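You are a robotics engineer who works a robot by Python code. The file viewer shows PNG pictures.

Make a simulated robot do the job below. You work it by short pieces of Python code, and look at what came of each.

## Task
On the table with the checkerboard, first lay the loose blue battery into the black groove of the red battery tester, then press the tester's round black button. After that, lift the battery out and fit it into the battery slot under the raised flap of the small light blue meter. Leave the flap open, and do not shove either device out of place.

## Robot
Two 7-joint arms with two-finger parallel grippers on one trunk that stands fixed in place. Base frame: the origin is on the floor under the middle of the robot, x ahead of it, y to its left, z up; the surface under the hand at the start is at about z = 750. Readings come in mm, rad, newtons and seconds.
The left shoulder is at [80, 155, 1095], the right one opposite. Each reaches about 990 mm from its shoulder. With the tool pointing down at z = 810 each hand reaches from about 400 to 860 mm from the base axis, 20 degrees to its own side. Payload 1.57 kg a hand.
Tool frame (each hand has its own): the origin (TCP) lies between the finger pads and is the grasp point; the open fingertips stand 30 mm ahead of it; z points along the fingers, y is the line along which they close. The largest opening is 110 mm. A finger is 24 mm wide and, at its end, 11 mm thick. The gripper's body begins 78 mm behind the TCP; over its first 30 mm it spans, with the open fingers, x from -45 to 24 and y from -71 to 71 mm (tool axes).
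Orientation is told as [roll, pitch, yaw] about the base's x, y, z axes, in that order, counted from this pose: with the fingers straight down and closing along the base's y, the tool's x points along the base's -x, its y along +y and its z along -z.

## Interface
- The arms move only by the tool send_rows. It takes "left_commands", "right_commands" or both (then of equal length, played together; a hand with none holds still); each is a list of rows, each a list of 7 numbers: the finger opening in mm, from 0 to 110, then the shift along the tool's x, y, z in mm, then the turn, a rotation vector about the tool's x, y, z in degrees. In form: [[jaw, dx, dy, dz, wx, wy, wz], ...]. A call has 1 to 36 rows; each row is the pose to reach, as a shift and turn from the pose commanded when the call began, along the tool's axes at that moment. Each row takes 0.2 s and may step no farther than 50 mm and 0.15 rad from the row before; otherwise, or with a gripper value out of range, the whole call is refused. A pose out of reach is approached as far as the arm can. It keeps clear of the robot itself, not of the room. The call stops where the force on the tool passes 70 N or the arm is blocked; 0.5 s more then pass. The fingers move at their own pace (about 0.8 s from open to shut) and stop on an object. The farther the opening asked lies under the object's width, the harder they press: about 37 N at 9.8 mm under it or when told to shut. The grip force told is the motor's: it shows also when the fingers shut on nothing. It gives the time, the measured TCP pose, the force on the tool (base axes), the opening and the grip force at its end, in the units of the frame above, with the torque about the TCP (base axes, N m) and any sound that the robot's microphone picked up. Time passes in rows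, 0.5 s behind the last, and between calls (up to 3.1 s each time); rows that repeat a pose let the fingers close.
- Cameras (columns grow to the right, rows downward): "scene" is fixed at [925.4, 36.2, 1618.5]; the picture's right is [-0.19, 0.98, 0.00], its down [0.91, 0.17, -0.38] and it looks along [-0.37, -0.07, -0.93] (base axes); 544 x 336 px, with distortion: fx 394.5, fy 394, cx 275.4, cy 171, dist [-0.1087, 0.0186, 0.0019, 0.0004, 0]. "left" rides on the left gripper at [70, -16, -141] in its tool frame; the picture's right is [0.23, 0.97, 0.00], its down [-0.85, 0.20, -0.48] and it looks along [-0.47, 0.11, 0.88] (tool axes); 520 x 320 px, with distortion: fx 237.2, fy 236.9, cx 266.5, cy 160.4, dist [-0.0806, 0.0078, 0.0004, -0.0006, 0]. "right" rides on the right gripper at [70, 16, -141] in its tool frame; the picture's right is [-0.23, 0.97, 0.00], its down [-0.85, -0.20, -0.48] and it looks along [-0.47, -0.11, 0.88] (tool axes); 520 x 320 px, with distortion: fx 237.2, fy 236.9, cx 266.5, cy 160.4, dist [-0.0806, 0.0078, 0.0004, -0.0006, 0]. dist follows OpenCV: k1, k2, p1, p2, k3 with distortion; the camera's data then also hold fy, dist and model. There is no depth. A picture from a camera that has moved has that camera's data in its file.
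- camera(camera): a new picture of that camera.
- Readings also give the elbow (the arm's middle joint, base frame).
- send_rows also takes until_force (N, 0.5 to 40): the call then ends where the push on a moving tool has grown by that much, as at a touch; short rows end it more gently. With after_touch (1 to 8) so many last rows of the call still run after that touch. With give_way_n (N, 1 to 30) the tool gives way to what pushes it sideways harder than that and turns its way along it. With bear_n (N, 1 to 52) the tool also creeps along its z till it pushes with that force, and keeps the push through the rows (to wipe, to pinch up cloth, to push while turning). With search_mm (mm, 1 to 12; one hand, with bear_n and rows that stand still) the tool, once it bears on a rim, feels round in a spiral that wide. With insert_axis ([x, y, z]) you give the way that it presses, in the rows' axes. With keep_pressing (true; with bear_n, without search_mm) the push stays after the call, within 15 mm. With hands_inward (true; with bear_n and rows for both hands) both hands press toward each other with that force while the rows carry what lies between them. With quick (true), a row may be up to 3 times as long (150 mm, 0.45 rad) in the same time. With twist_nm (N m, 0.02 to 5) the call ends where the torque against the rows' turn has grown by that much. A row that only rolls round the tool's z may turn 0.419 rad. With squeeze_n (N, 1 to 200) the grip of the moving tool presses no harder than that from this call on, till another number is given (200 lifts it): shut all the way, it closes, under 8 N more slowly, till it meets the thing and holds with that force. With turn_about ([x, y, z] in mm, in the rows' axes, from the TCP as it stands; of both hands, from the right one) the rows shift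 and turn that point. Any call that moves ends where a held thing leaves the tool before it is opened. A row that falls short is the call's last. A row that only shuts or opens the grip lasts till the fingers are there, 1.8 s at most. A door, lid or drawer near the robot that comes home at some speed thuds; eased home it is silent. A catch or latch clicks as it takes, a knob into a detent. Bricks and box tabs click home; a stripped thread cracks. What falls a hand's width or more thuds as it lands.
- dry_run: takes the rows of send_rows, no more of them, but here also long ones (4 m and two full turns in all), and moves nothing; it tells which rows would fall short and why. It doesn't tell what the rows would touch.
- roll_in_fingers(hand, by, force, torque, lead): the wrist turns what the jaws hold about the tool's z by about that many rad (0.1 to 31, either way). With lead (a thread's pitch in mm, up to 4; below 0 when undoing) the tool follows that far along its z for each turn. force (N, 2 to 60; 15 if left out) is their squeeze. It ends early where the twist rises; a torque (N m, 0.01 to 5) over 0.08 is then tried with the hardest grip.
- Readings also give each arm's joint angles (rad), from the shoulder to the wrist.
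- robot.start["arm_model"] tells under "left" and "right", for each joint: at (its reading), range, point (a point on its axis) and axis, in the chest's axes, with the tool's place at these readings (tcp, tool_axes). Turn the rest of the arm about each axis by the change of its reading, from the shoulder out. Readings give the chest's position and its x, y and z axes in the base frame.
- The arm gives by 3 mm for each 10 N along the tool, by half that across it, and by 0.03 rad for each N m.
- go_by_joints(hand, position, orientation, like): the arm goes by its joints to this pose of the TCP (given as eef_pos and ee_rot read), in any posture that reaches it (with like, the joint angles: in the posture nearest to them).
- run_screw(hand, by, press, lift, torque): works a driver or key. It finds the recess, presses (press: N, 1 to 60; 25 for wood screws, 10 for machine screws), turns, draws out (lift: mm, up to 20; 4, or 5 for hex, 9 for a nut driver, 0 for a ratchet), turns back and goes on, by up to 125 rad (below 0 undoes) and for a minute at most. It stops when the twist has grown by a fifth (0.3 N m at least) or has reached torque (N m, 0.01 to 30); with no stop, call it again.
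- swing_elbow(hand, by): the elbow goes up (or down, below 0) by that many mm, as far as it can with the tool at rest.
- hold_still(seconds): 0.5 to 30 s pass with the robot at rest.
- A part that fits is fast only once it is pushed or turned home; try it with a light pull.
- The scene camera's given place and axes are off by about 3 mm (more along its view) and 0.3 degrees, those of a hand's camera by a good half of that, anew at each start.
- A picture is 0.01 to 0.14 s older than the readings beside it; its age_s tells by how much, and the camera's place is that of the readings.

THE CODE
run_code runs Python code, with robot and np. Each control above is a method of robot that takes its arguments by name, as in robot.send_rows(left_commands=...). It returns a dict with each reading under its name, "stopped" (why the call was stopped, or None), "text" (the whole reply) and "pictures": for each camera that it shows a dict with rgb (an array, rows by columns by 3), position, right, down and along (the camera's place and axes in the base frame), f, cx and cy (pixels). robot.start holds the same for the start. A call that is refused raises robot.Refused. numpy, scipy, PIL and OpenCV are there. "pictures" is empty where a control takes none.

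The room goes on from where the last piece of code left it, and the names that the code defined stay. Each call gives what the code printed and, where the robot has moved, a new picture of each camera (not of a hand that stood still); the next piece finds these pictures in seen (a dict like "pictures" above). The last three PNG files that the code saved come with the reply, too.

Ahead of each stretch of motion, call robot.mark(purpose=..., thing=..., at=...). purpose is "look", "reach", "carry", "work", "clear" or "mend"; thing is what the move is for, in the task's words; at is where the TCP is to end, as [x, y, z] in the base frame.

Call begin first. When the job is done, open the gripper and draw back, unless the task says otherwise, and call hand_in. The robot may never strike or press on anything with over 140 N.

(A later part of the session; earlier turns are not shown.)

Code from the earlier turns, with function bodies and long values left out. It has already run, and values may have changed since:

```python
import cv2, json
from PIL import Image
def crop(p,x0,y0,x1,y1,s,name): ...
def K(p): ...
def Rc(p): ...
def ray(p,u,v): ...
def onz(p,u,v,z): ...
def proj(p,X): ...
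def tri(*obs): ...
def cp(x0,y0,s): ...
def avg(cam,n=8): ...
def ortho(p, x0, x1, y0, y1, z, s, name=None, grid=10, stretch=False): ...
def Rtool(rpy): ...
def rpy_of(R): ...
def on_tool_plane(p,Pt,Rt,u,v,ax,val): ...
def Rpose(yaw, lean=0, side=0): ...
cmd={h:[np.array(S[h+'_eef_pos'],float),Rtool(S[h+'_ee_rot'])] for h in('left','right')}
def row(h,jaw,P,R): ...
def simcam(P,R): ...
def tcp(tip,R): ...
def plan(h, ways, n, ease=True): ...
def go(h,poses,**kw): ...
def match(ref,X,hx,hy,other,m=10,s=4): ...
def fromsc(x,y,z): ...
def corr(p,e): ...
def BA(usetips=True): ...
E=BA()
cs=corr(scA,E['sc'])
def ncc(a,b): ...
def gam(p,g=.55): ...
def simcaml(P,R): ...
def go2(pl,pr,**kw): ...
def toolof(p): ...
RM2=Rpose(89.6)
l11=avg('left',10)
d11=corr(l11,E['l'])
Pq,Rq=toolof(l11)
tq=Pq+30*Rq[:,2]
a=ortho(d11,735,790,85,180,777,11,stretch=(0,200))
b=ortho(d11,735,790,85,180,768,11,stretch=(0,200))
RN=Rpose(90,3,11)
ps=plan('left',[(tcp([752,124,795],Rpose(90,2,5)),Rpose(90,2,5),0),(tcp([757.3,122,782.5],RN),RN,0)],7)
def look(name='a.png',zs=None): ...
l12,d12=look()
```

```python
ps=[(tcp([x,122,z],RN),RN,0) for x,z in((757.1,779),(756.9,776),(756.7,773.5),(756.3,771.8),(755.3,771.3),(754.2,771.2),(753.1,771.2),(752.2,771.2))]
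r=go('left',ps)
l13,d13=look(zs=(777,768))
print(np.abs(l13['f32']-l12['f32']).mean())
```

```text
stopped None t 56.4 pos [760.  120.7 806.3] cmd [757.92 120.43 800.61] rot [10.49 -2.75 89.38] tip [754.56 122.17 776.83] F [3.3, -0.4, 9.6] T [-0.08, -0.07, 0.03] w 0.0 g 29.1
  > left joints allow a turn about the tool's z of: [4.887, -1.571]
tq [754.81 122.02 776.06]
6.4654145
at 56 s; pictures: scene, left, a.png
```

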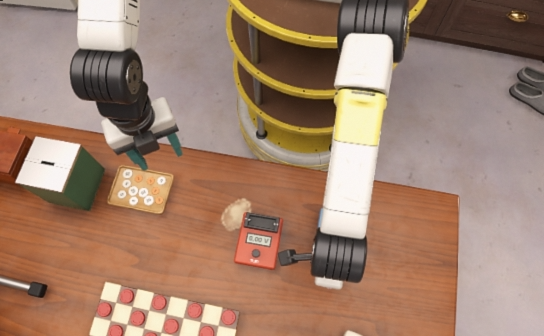

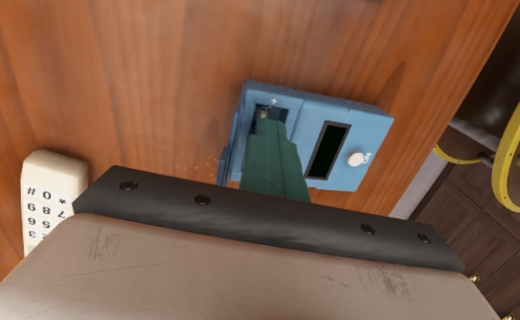

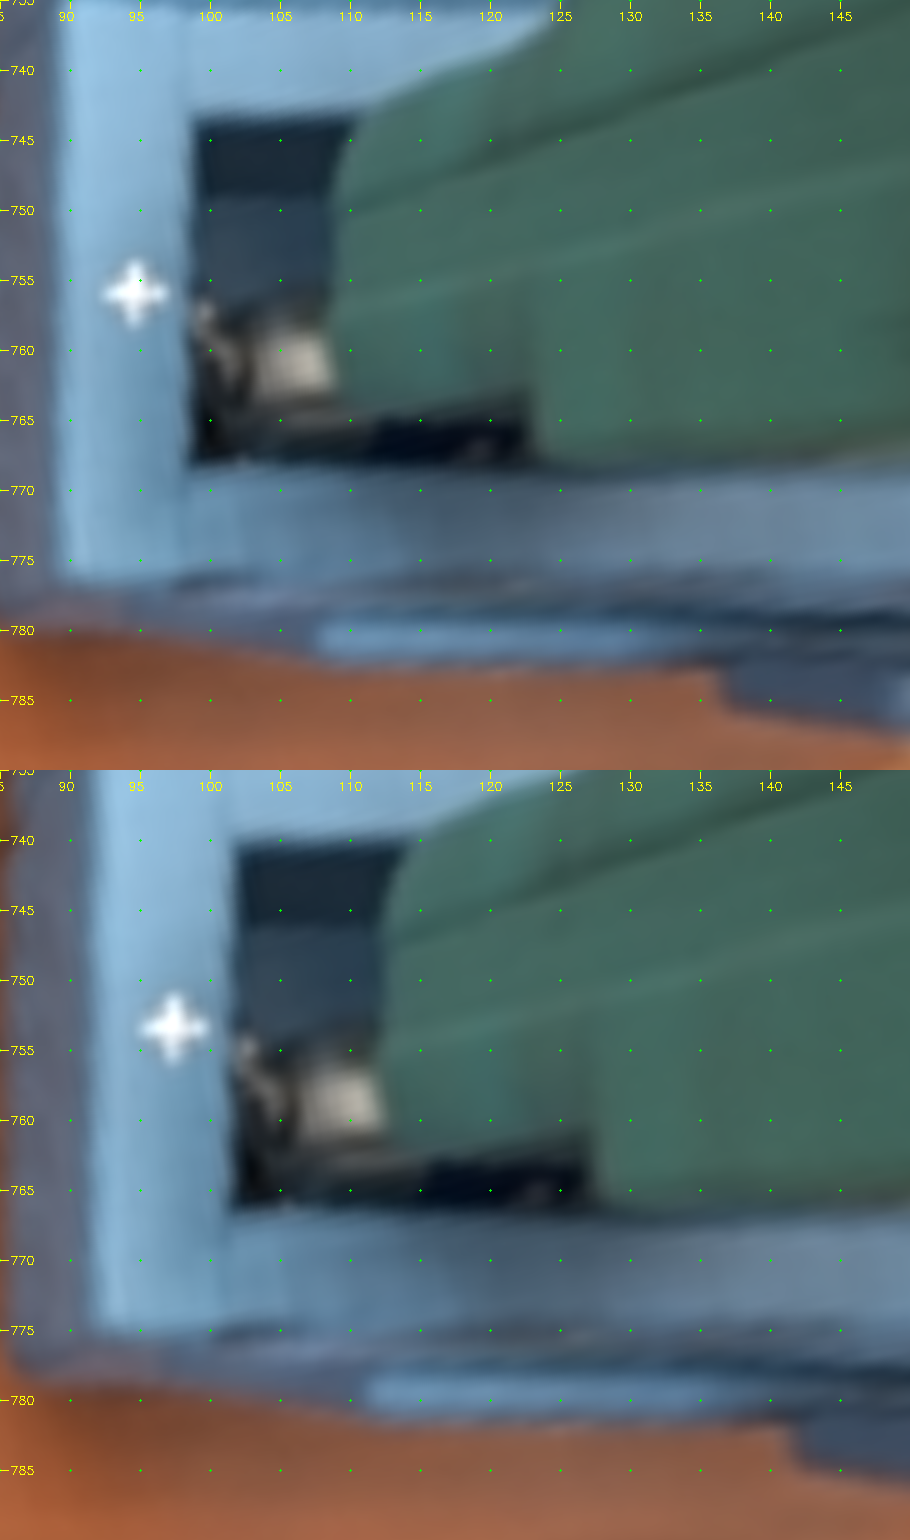

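```python
ps=[(tcp([x,y,771.0],RN),RN,0) for x,y in((751.2,122.2),(750.2,122.4),(749.2,122.6),(748.2,122.8))]
r=go('left',ps)
l14,d14=look(zs=(777,768))
im=np.hstack([cv2.resize(gam(p,.6)[88:135,245:300],None,fx=11,fy=11,interpolation=cv2.INTER_CUBIC) for p in(l12,l13,l14)]); Image.fromarray(im).save('b.png')
```

```text
stopped None t 57.6 pos [756.6 121.3 805.7] cmd [753.92 121.23 800.41] rot [10.37 -2.75 89.38] tip [751.22 122.77 776.22] F [4.1, -0.4, 8.9] T [-0.08, -0.15, 0.04] w 0.0 g 28.2
  > left joints allow a turn about the tool's z of: [4.887, -1.571]
tq [752.86 122.33 776.07]
at 58 s; pictures: scene, left, a.png, b.png
```

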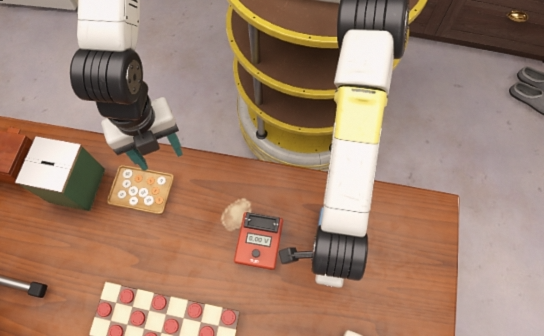

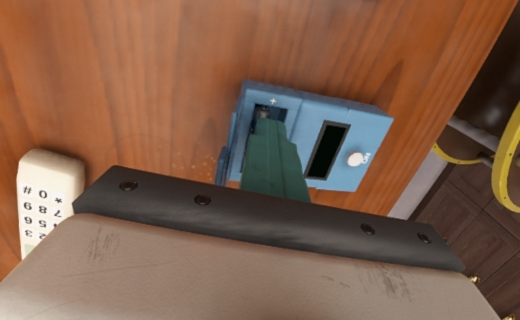

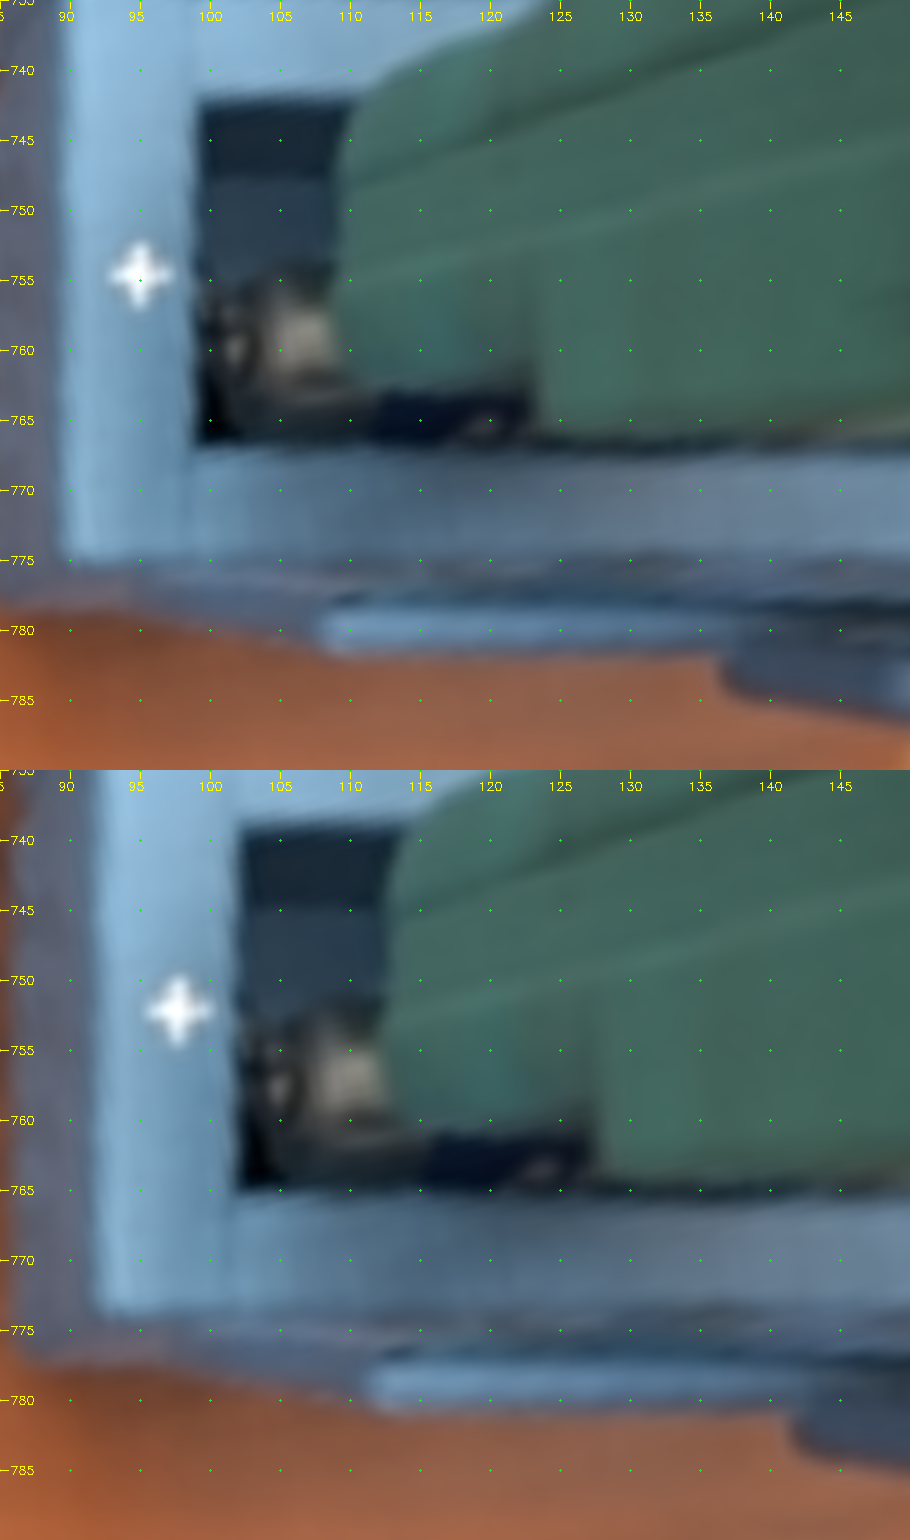

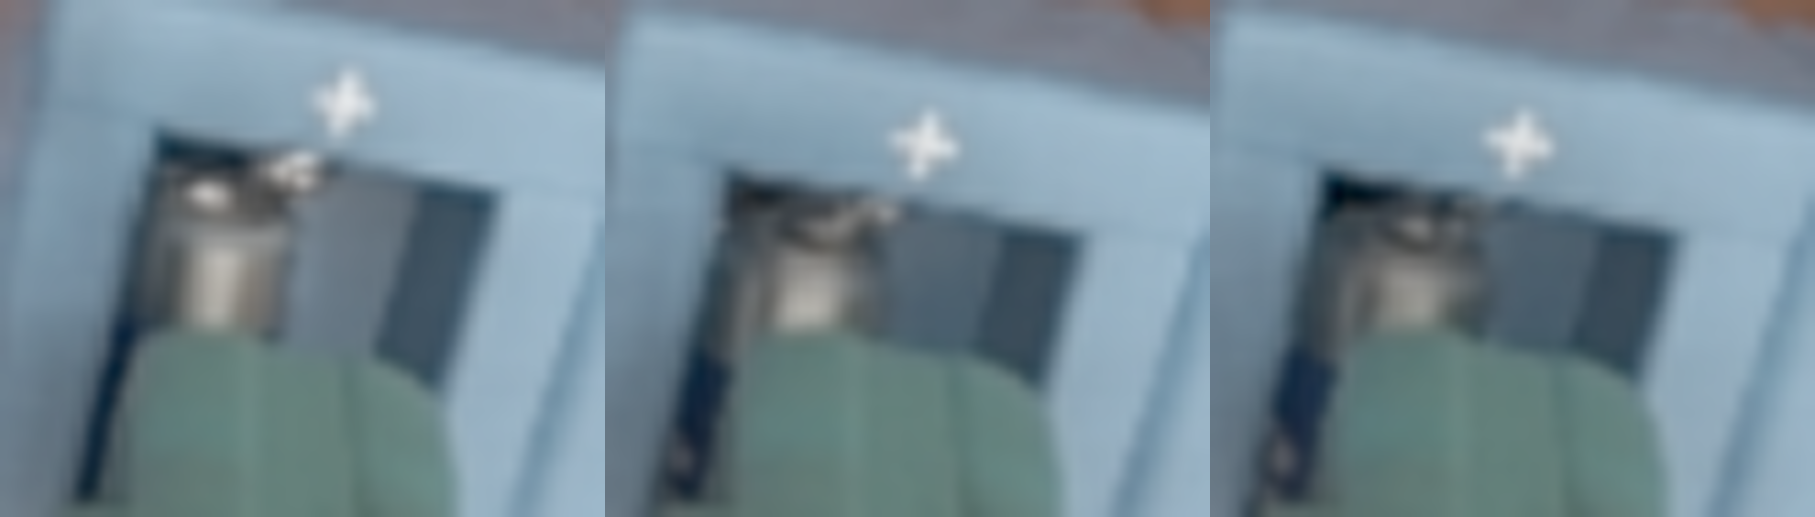

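```python
robot.mark(purpose='clear',thing='blue battery in the slot of the meter',at=[747,129,838])
P0=cmd['left']; first=[(tcp([749.2,122.6,774],RN),RN,0),(tcp([750.3,122.6,778],RN),RN,0)]
cmd['left']=[first[-1][0],RN]
rest=plan('left',[(tcp([750.5,124,789],Rpose(90,2,7)),Rpose(90,2,7),0),(tcp([747,129,808],RM2),RM2,30)],6)
cmd['left']=P0
r=go('left',first+rest)
l15=avg('left',10); d15=corr(l15,E['l']); Pq,Rq=toolof(l15); tq=Pq+30*Rq[:,2]; print(tq)
a=ortho(d11,735,790,85,180,777,11,stretch=(0,200)); b=ortho(d15,732,787,85,180,777,11,stretch=(0,200))
Image.fromarray(np.vstack([a,b])).save('a.png')
crop(gam(l15,.6),215,65,305,165,11,'b.png')
```

```text
stopped None t 60.2 pos [747.4 129.3 837.4] cmd [747. 129. 838.] rot [ 0.   -0.23 89.67] tip [747.4  129.42 807.4 ] F [0.5, -0.8, 0.0] T [-0.03, 0.0, 0.0] w 29.5 g 0.0
  > left joints allow a turn about the tool's z of: [5.061, -1.92]
[747.22 130.01 808.49]
at 60 s; pictures: scene, left, a.png, b.png
```

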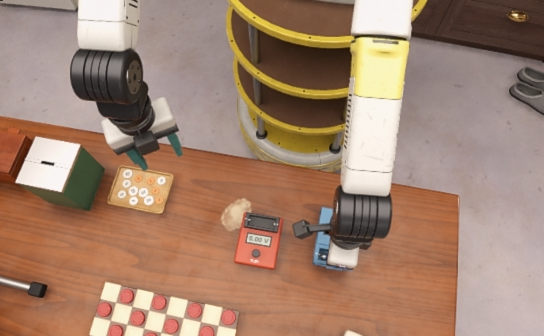

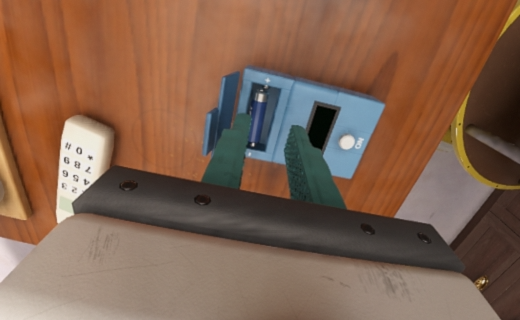

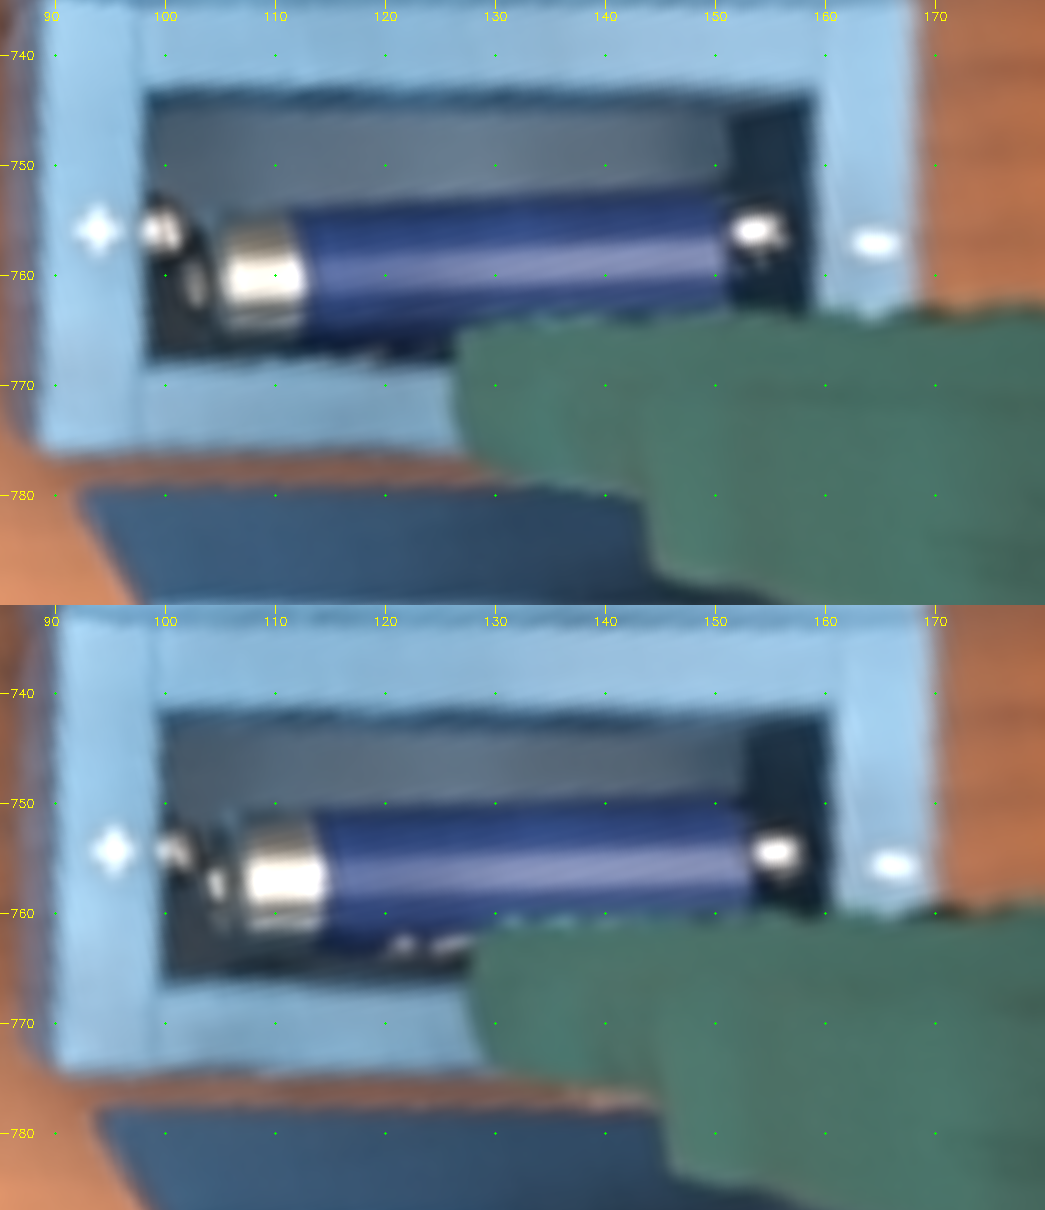

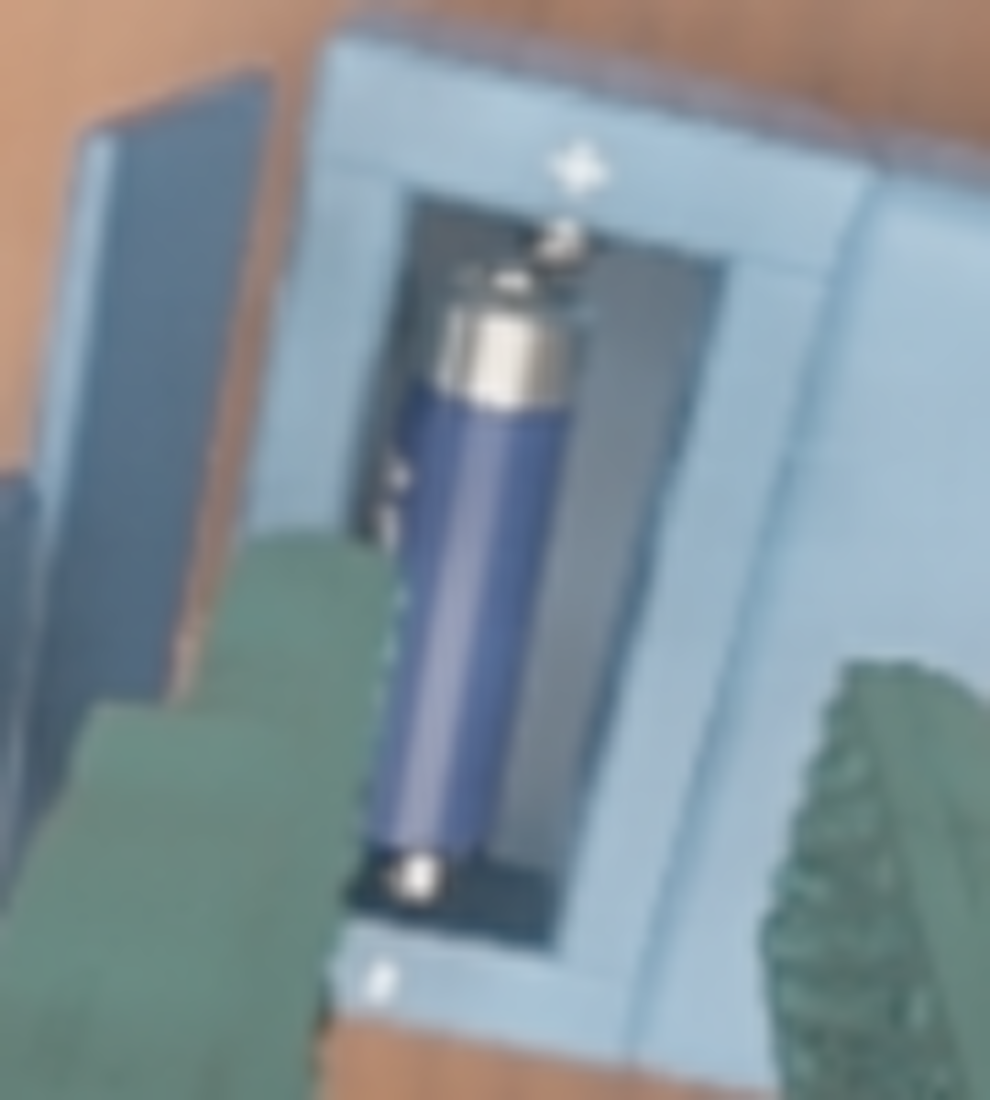

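```python
robot.mark(purpose='clear',thing='light blue meter with the fitted battery',at=[640,180,945])
r=go('left',plan('left',[([728,134,880],Rpose(87),36),([640,180,945],Rpose(60),80)],8))
sF=avg('scene',10); csF=corr(sF,E['sc'])
a=ortho(cs,630,900,-170,200,775,3,grid=50); b=ortho(csF,630,900,-170,200,775,3,grid=50)
Image.fromarray(np.vstack([a,b])).save('a.png')
ortho(csF,728,790,80,180,772,11,'b.png')
for n,(x0,x1,y0,y1) in {'meter near':(645,690,85,178),'meter mid':(690,735,85,178),'tester':(765,812,-80,20)}.items():
    a=ortho(cs,x0,x1,y0,y1,775,4,grid=0); b=ortho(csF,x0-12,x1+12,y0-12,y1+12,775,4,grid=0)
    c=cv2.matchTemplate(b,a,cv2.TM_CCOEFF_NORMED); i,j=np.unravel_index(c.argmax(),c.shape); print(n,i/4-12,j/4-12,c.max())
```

```text
stopped None t 62.4 pos [641.  181.4 945.2] cmd [640. 180. 945.] rot [-0.17 -0.17 59.93] tip [641.12 181.43 915.2 ] F [1.1, -1.0, 0.2] T [-0.01, 0.01, 0.0] w 79.7 g 0.1
  > left joints allow a turn about the tool's z of: [4.712, -2.793]
meter near -5.25 1.5 0.9915202
meter mid -5.25 1.0 0.9964506
tester -2.0 -1.25 0.9870045
at 62 s; pictures: scene, left, a.png, b.png
```

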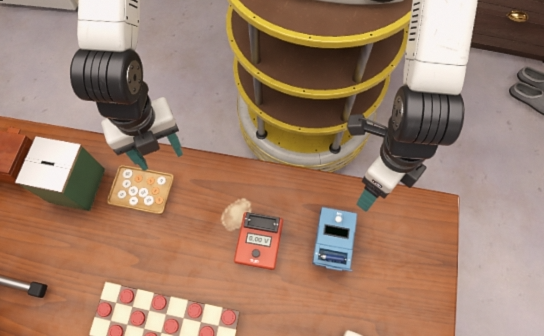

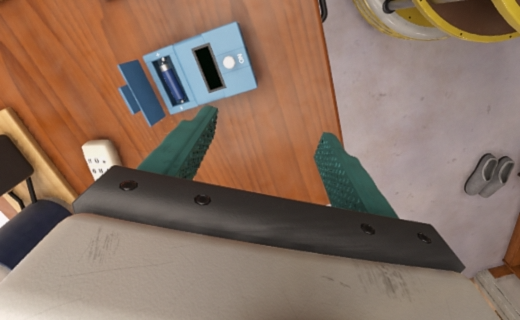

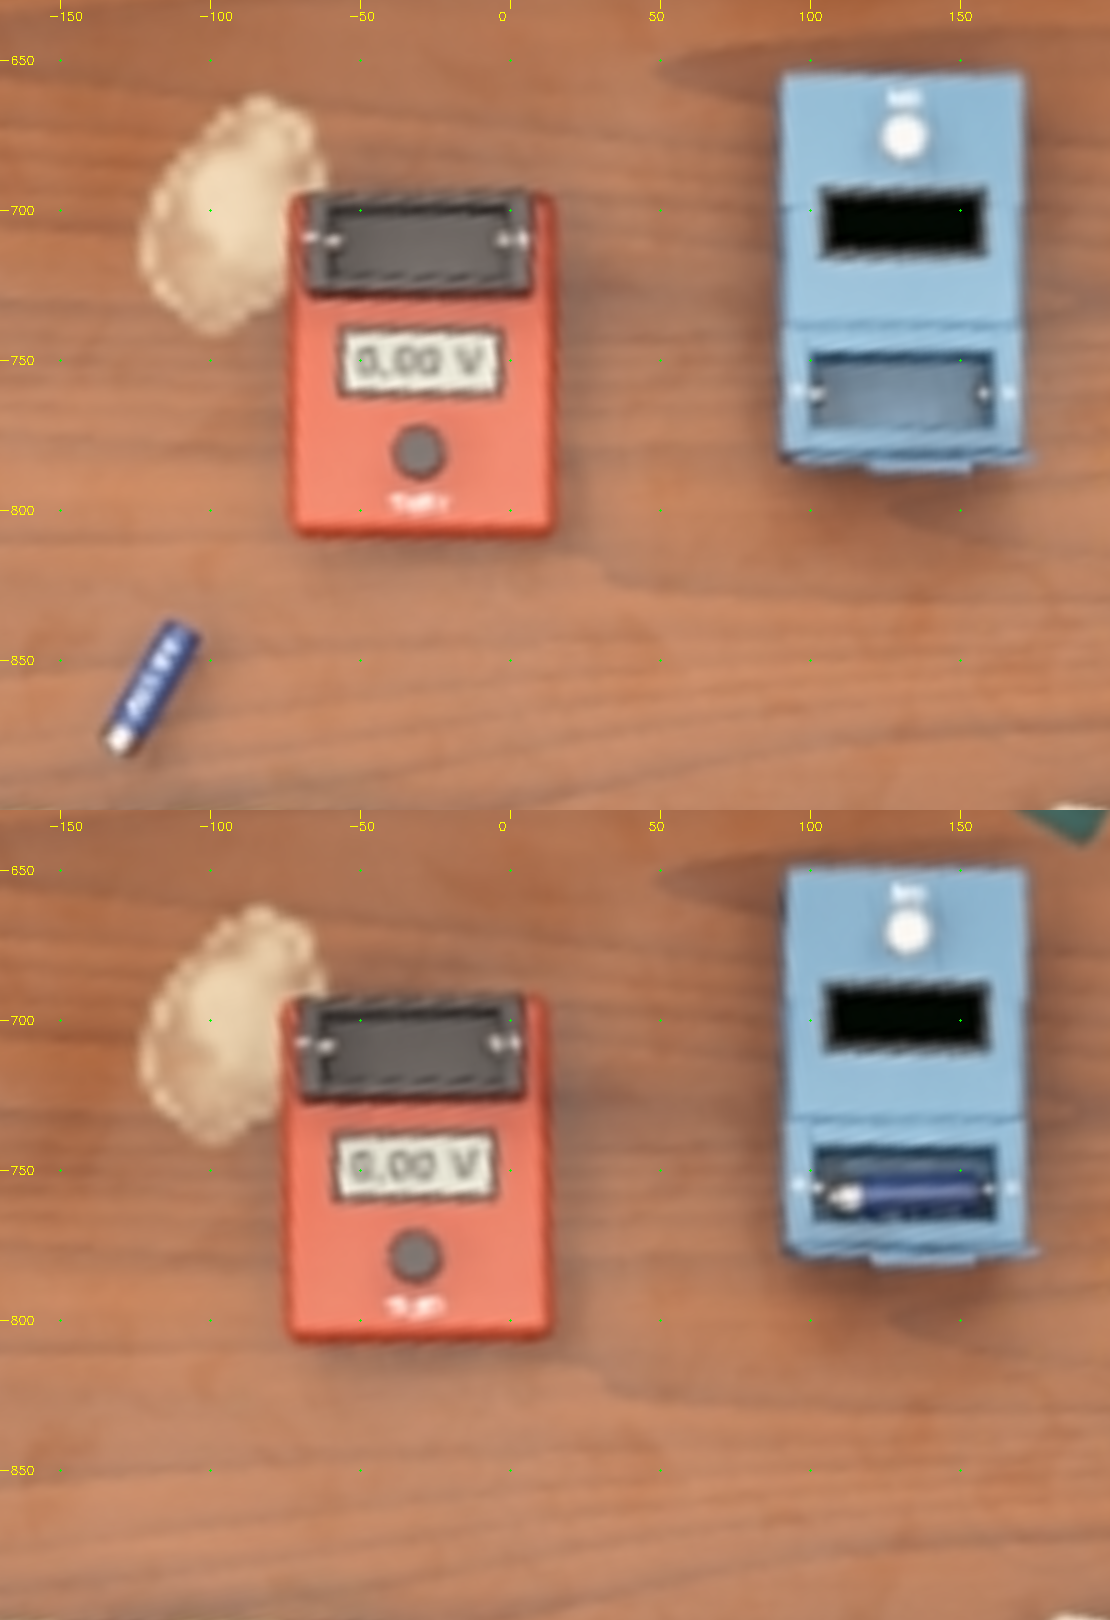

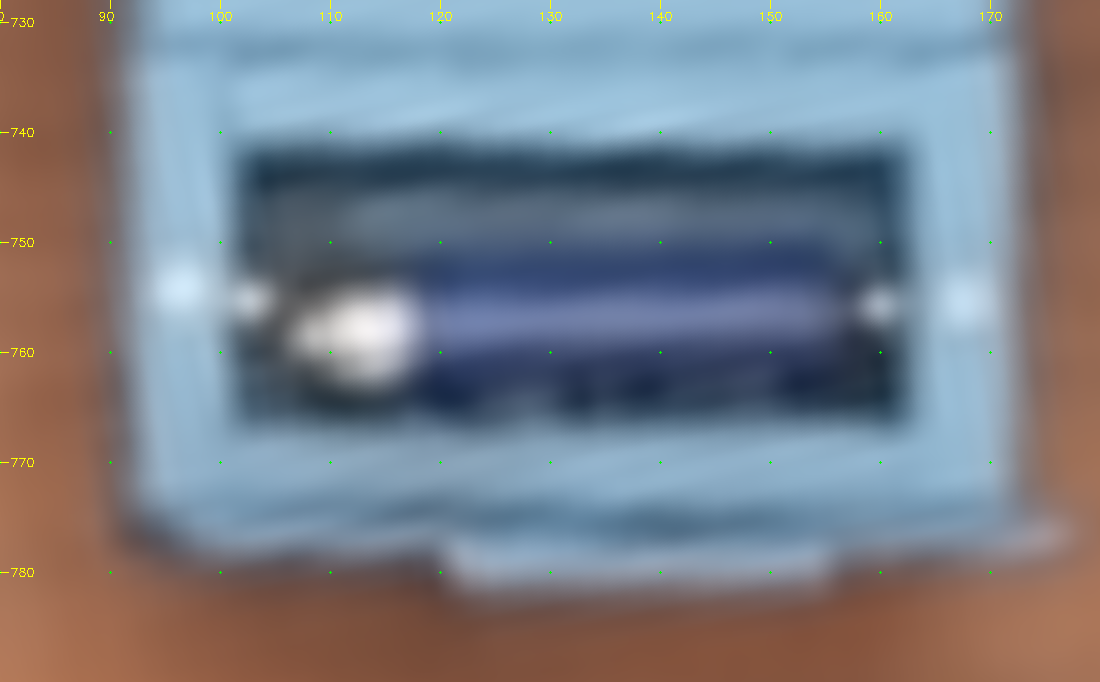

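Request:
hand_in()

```text
Handed in.
```

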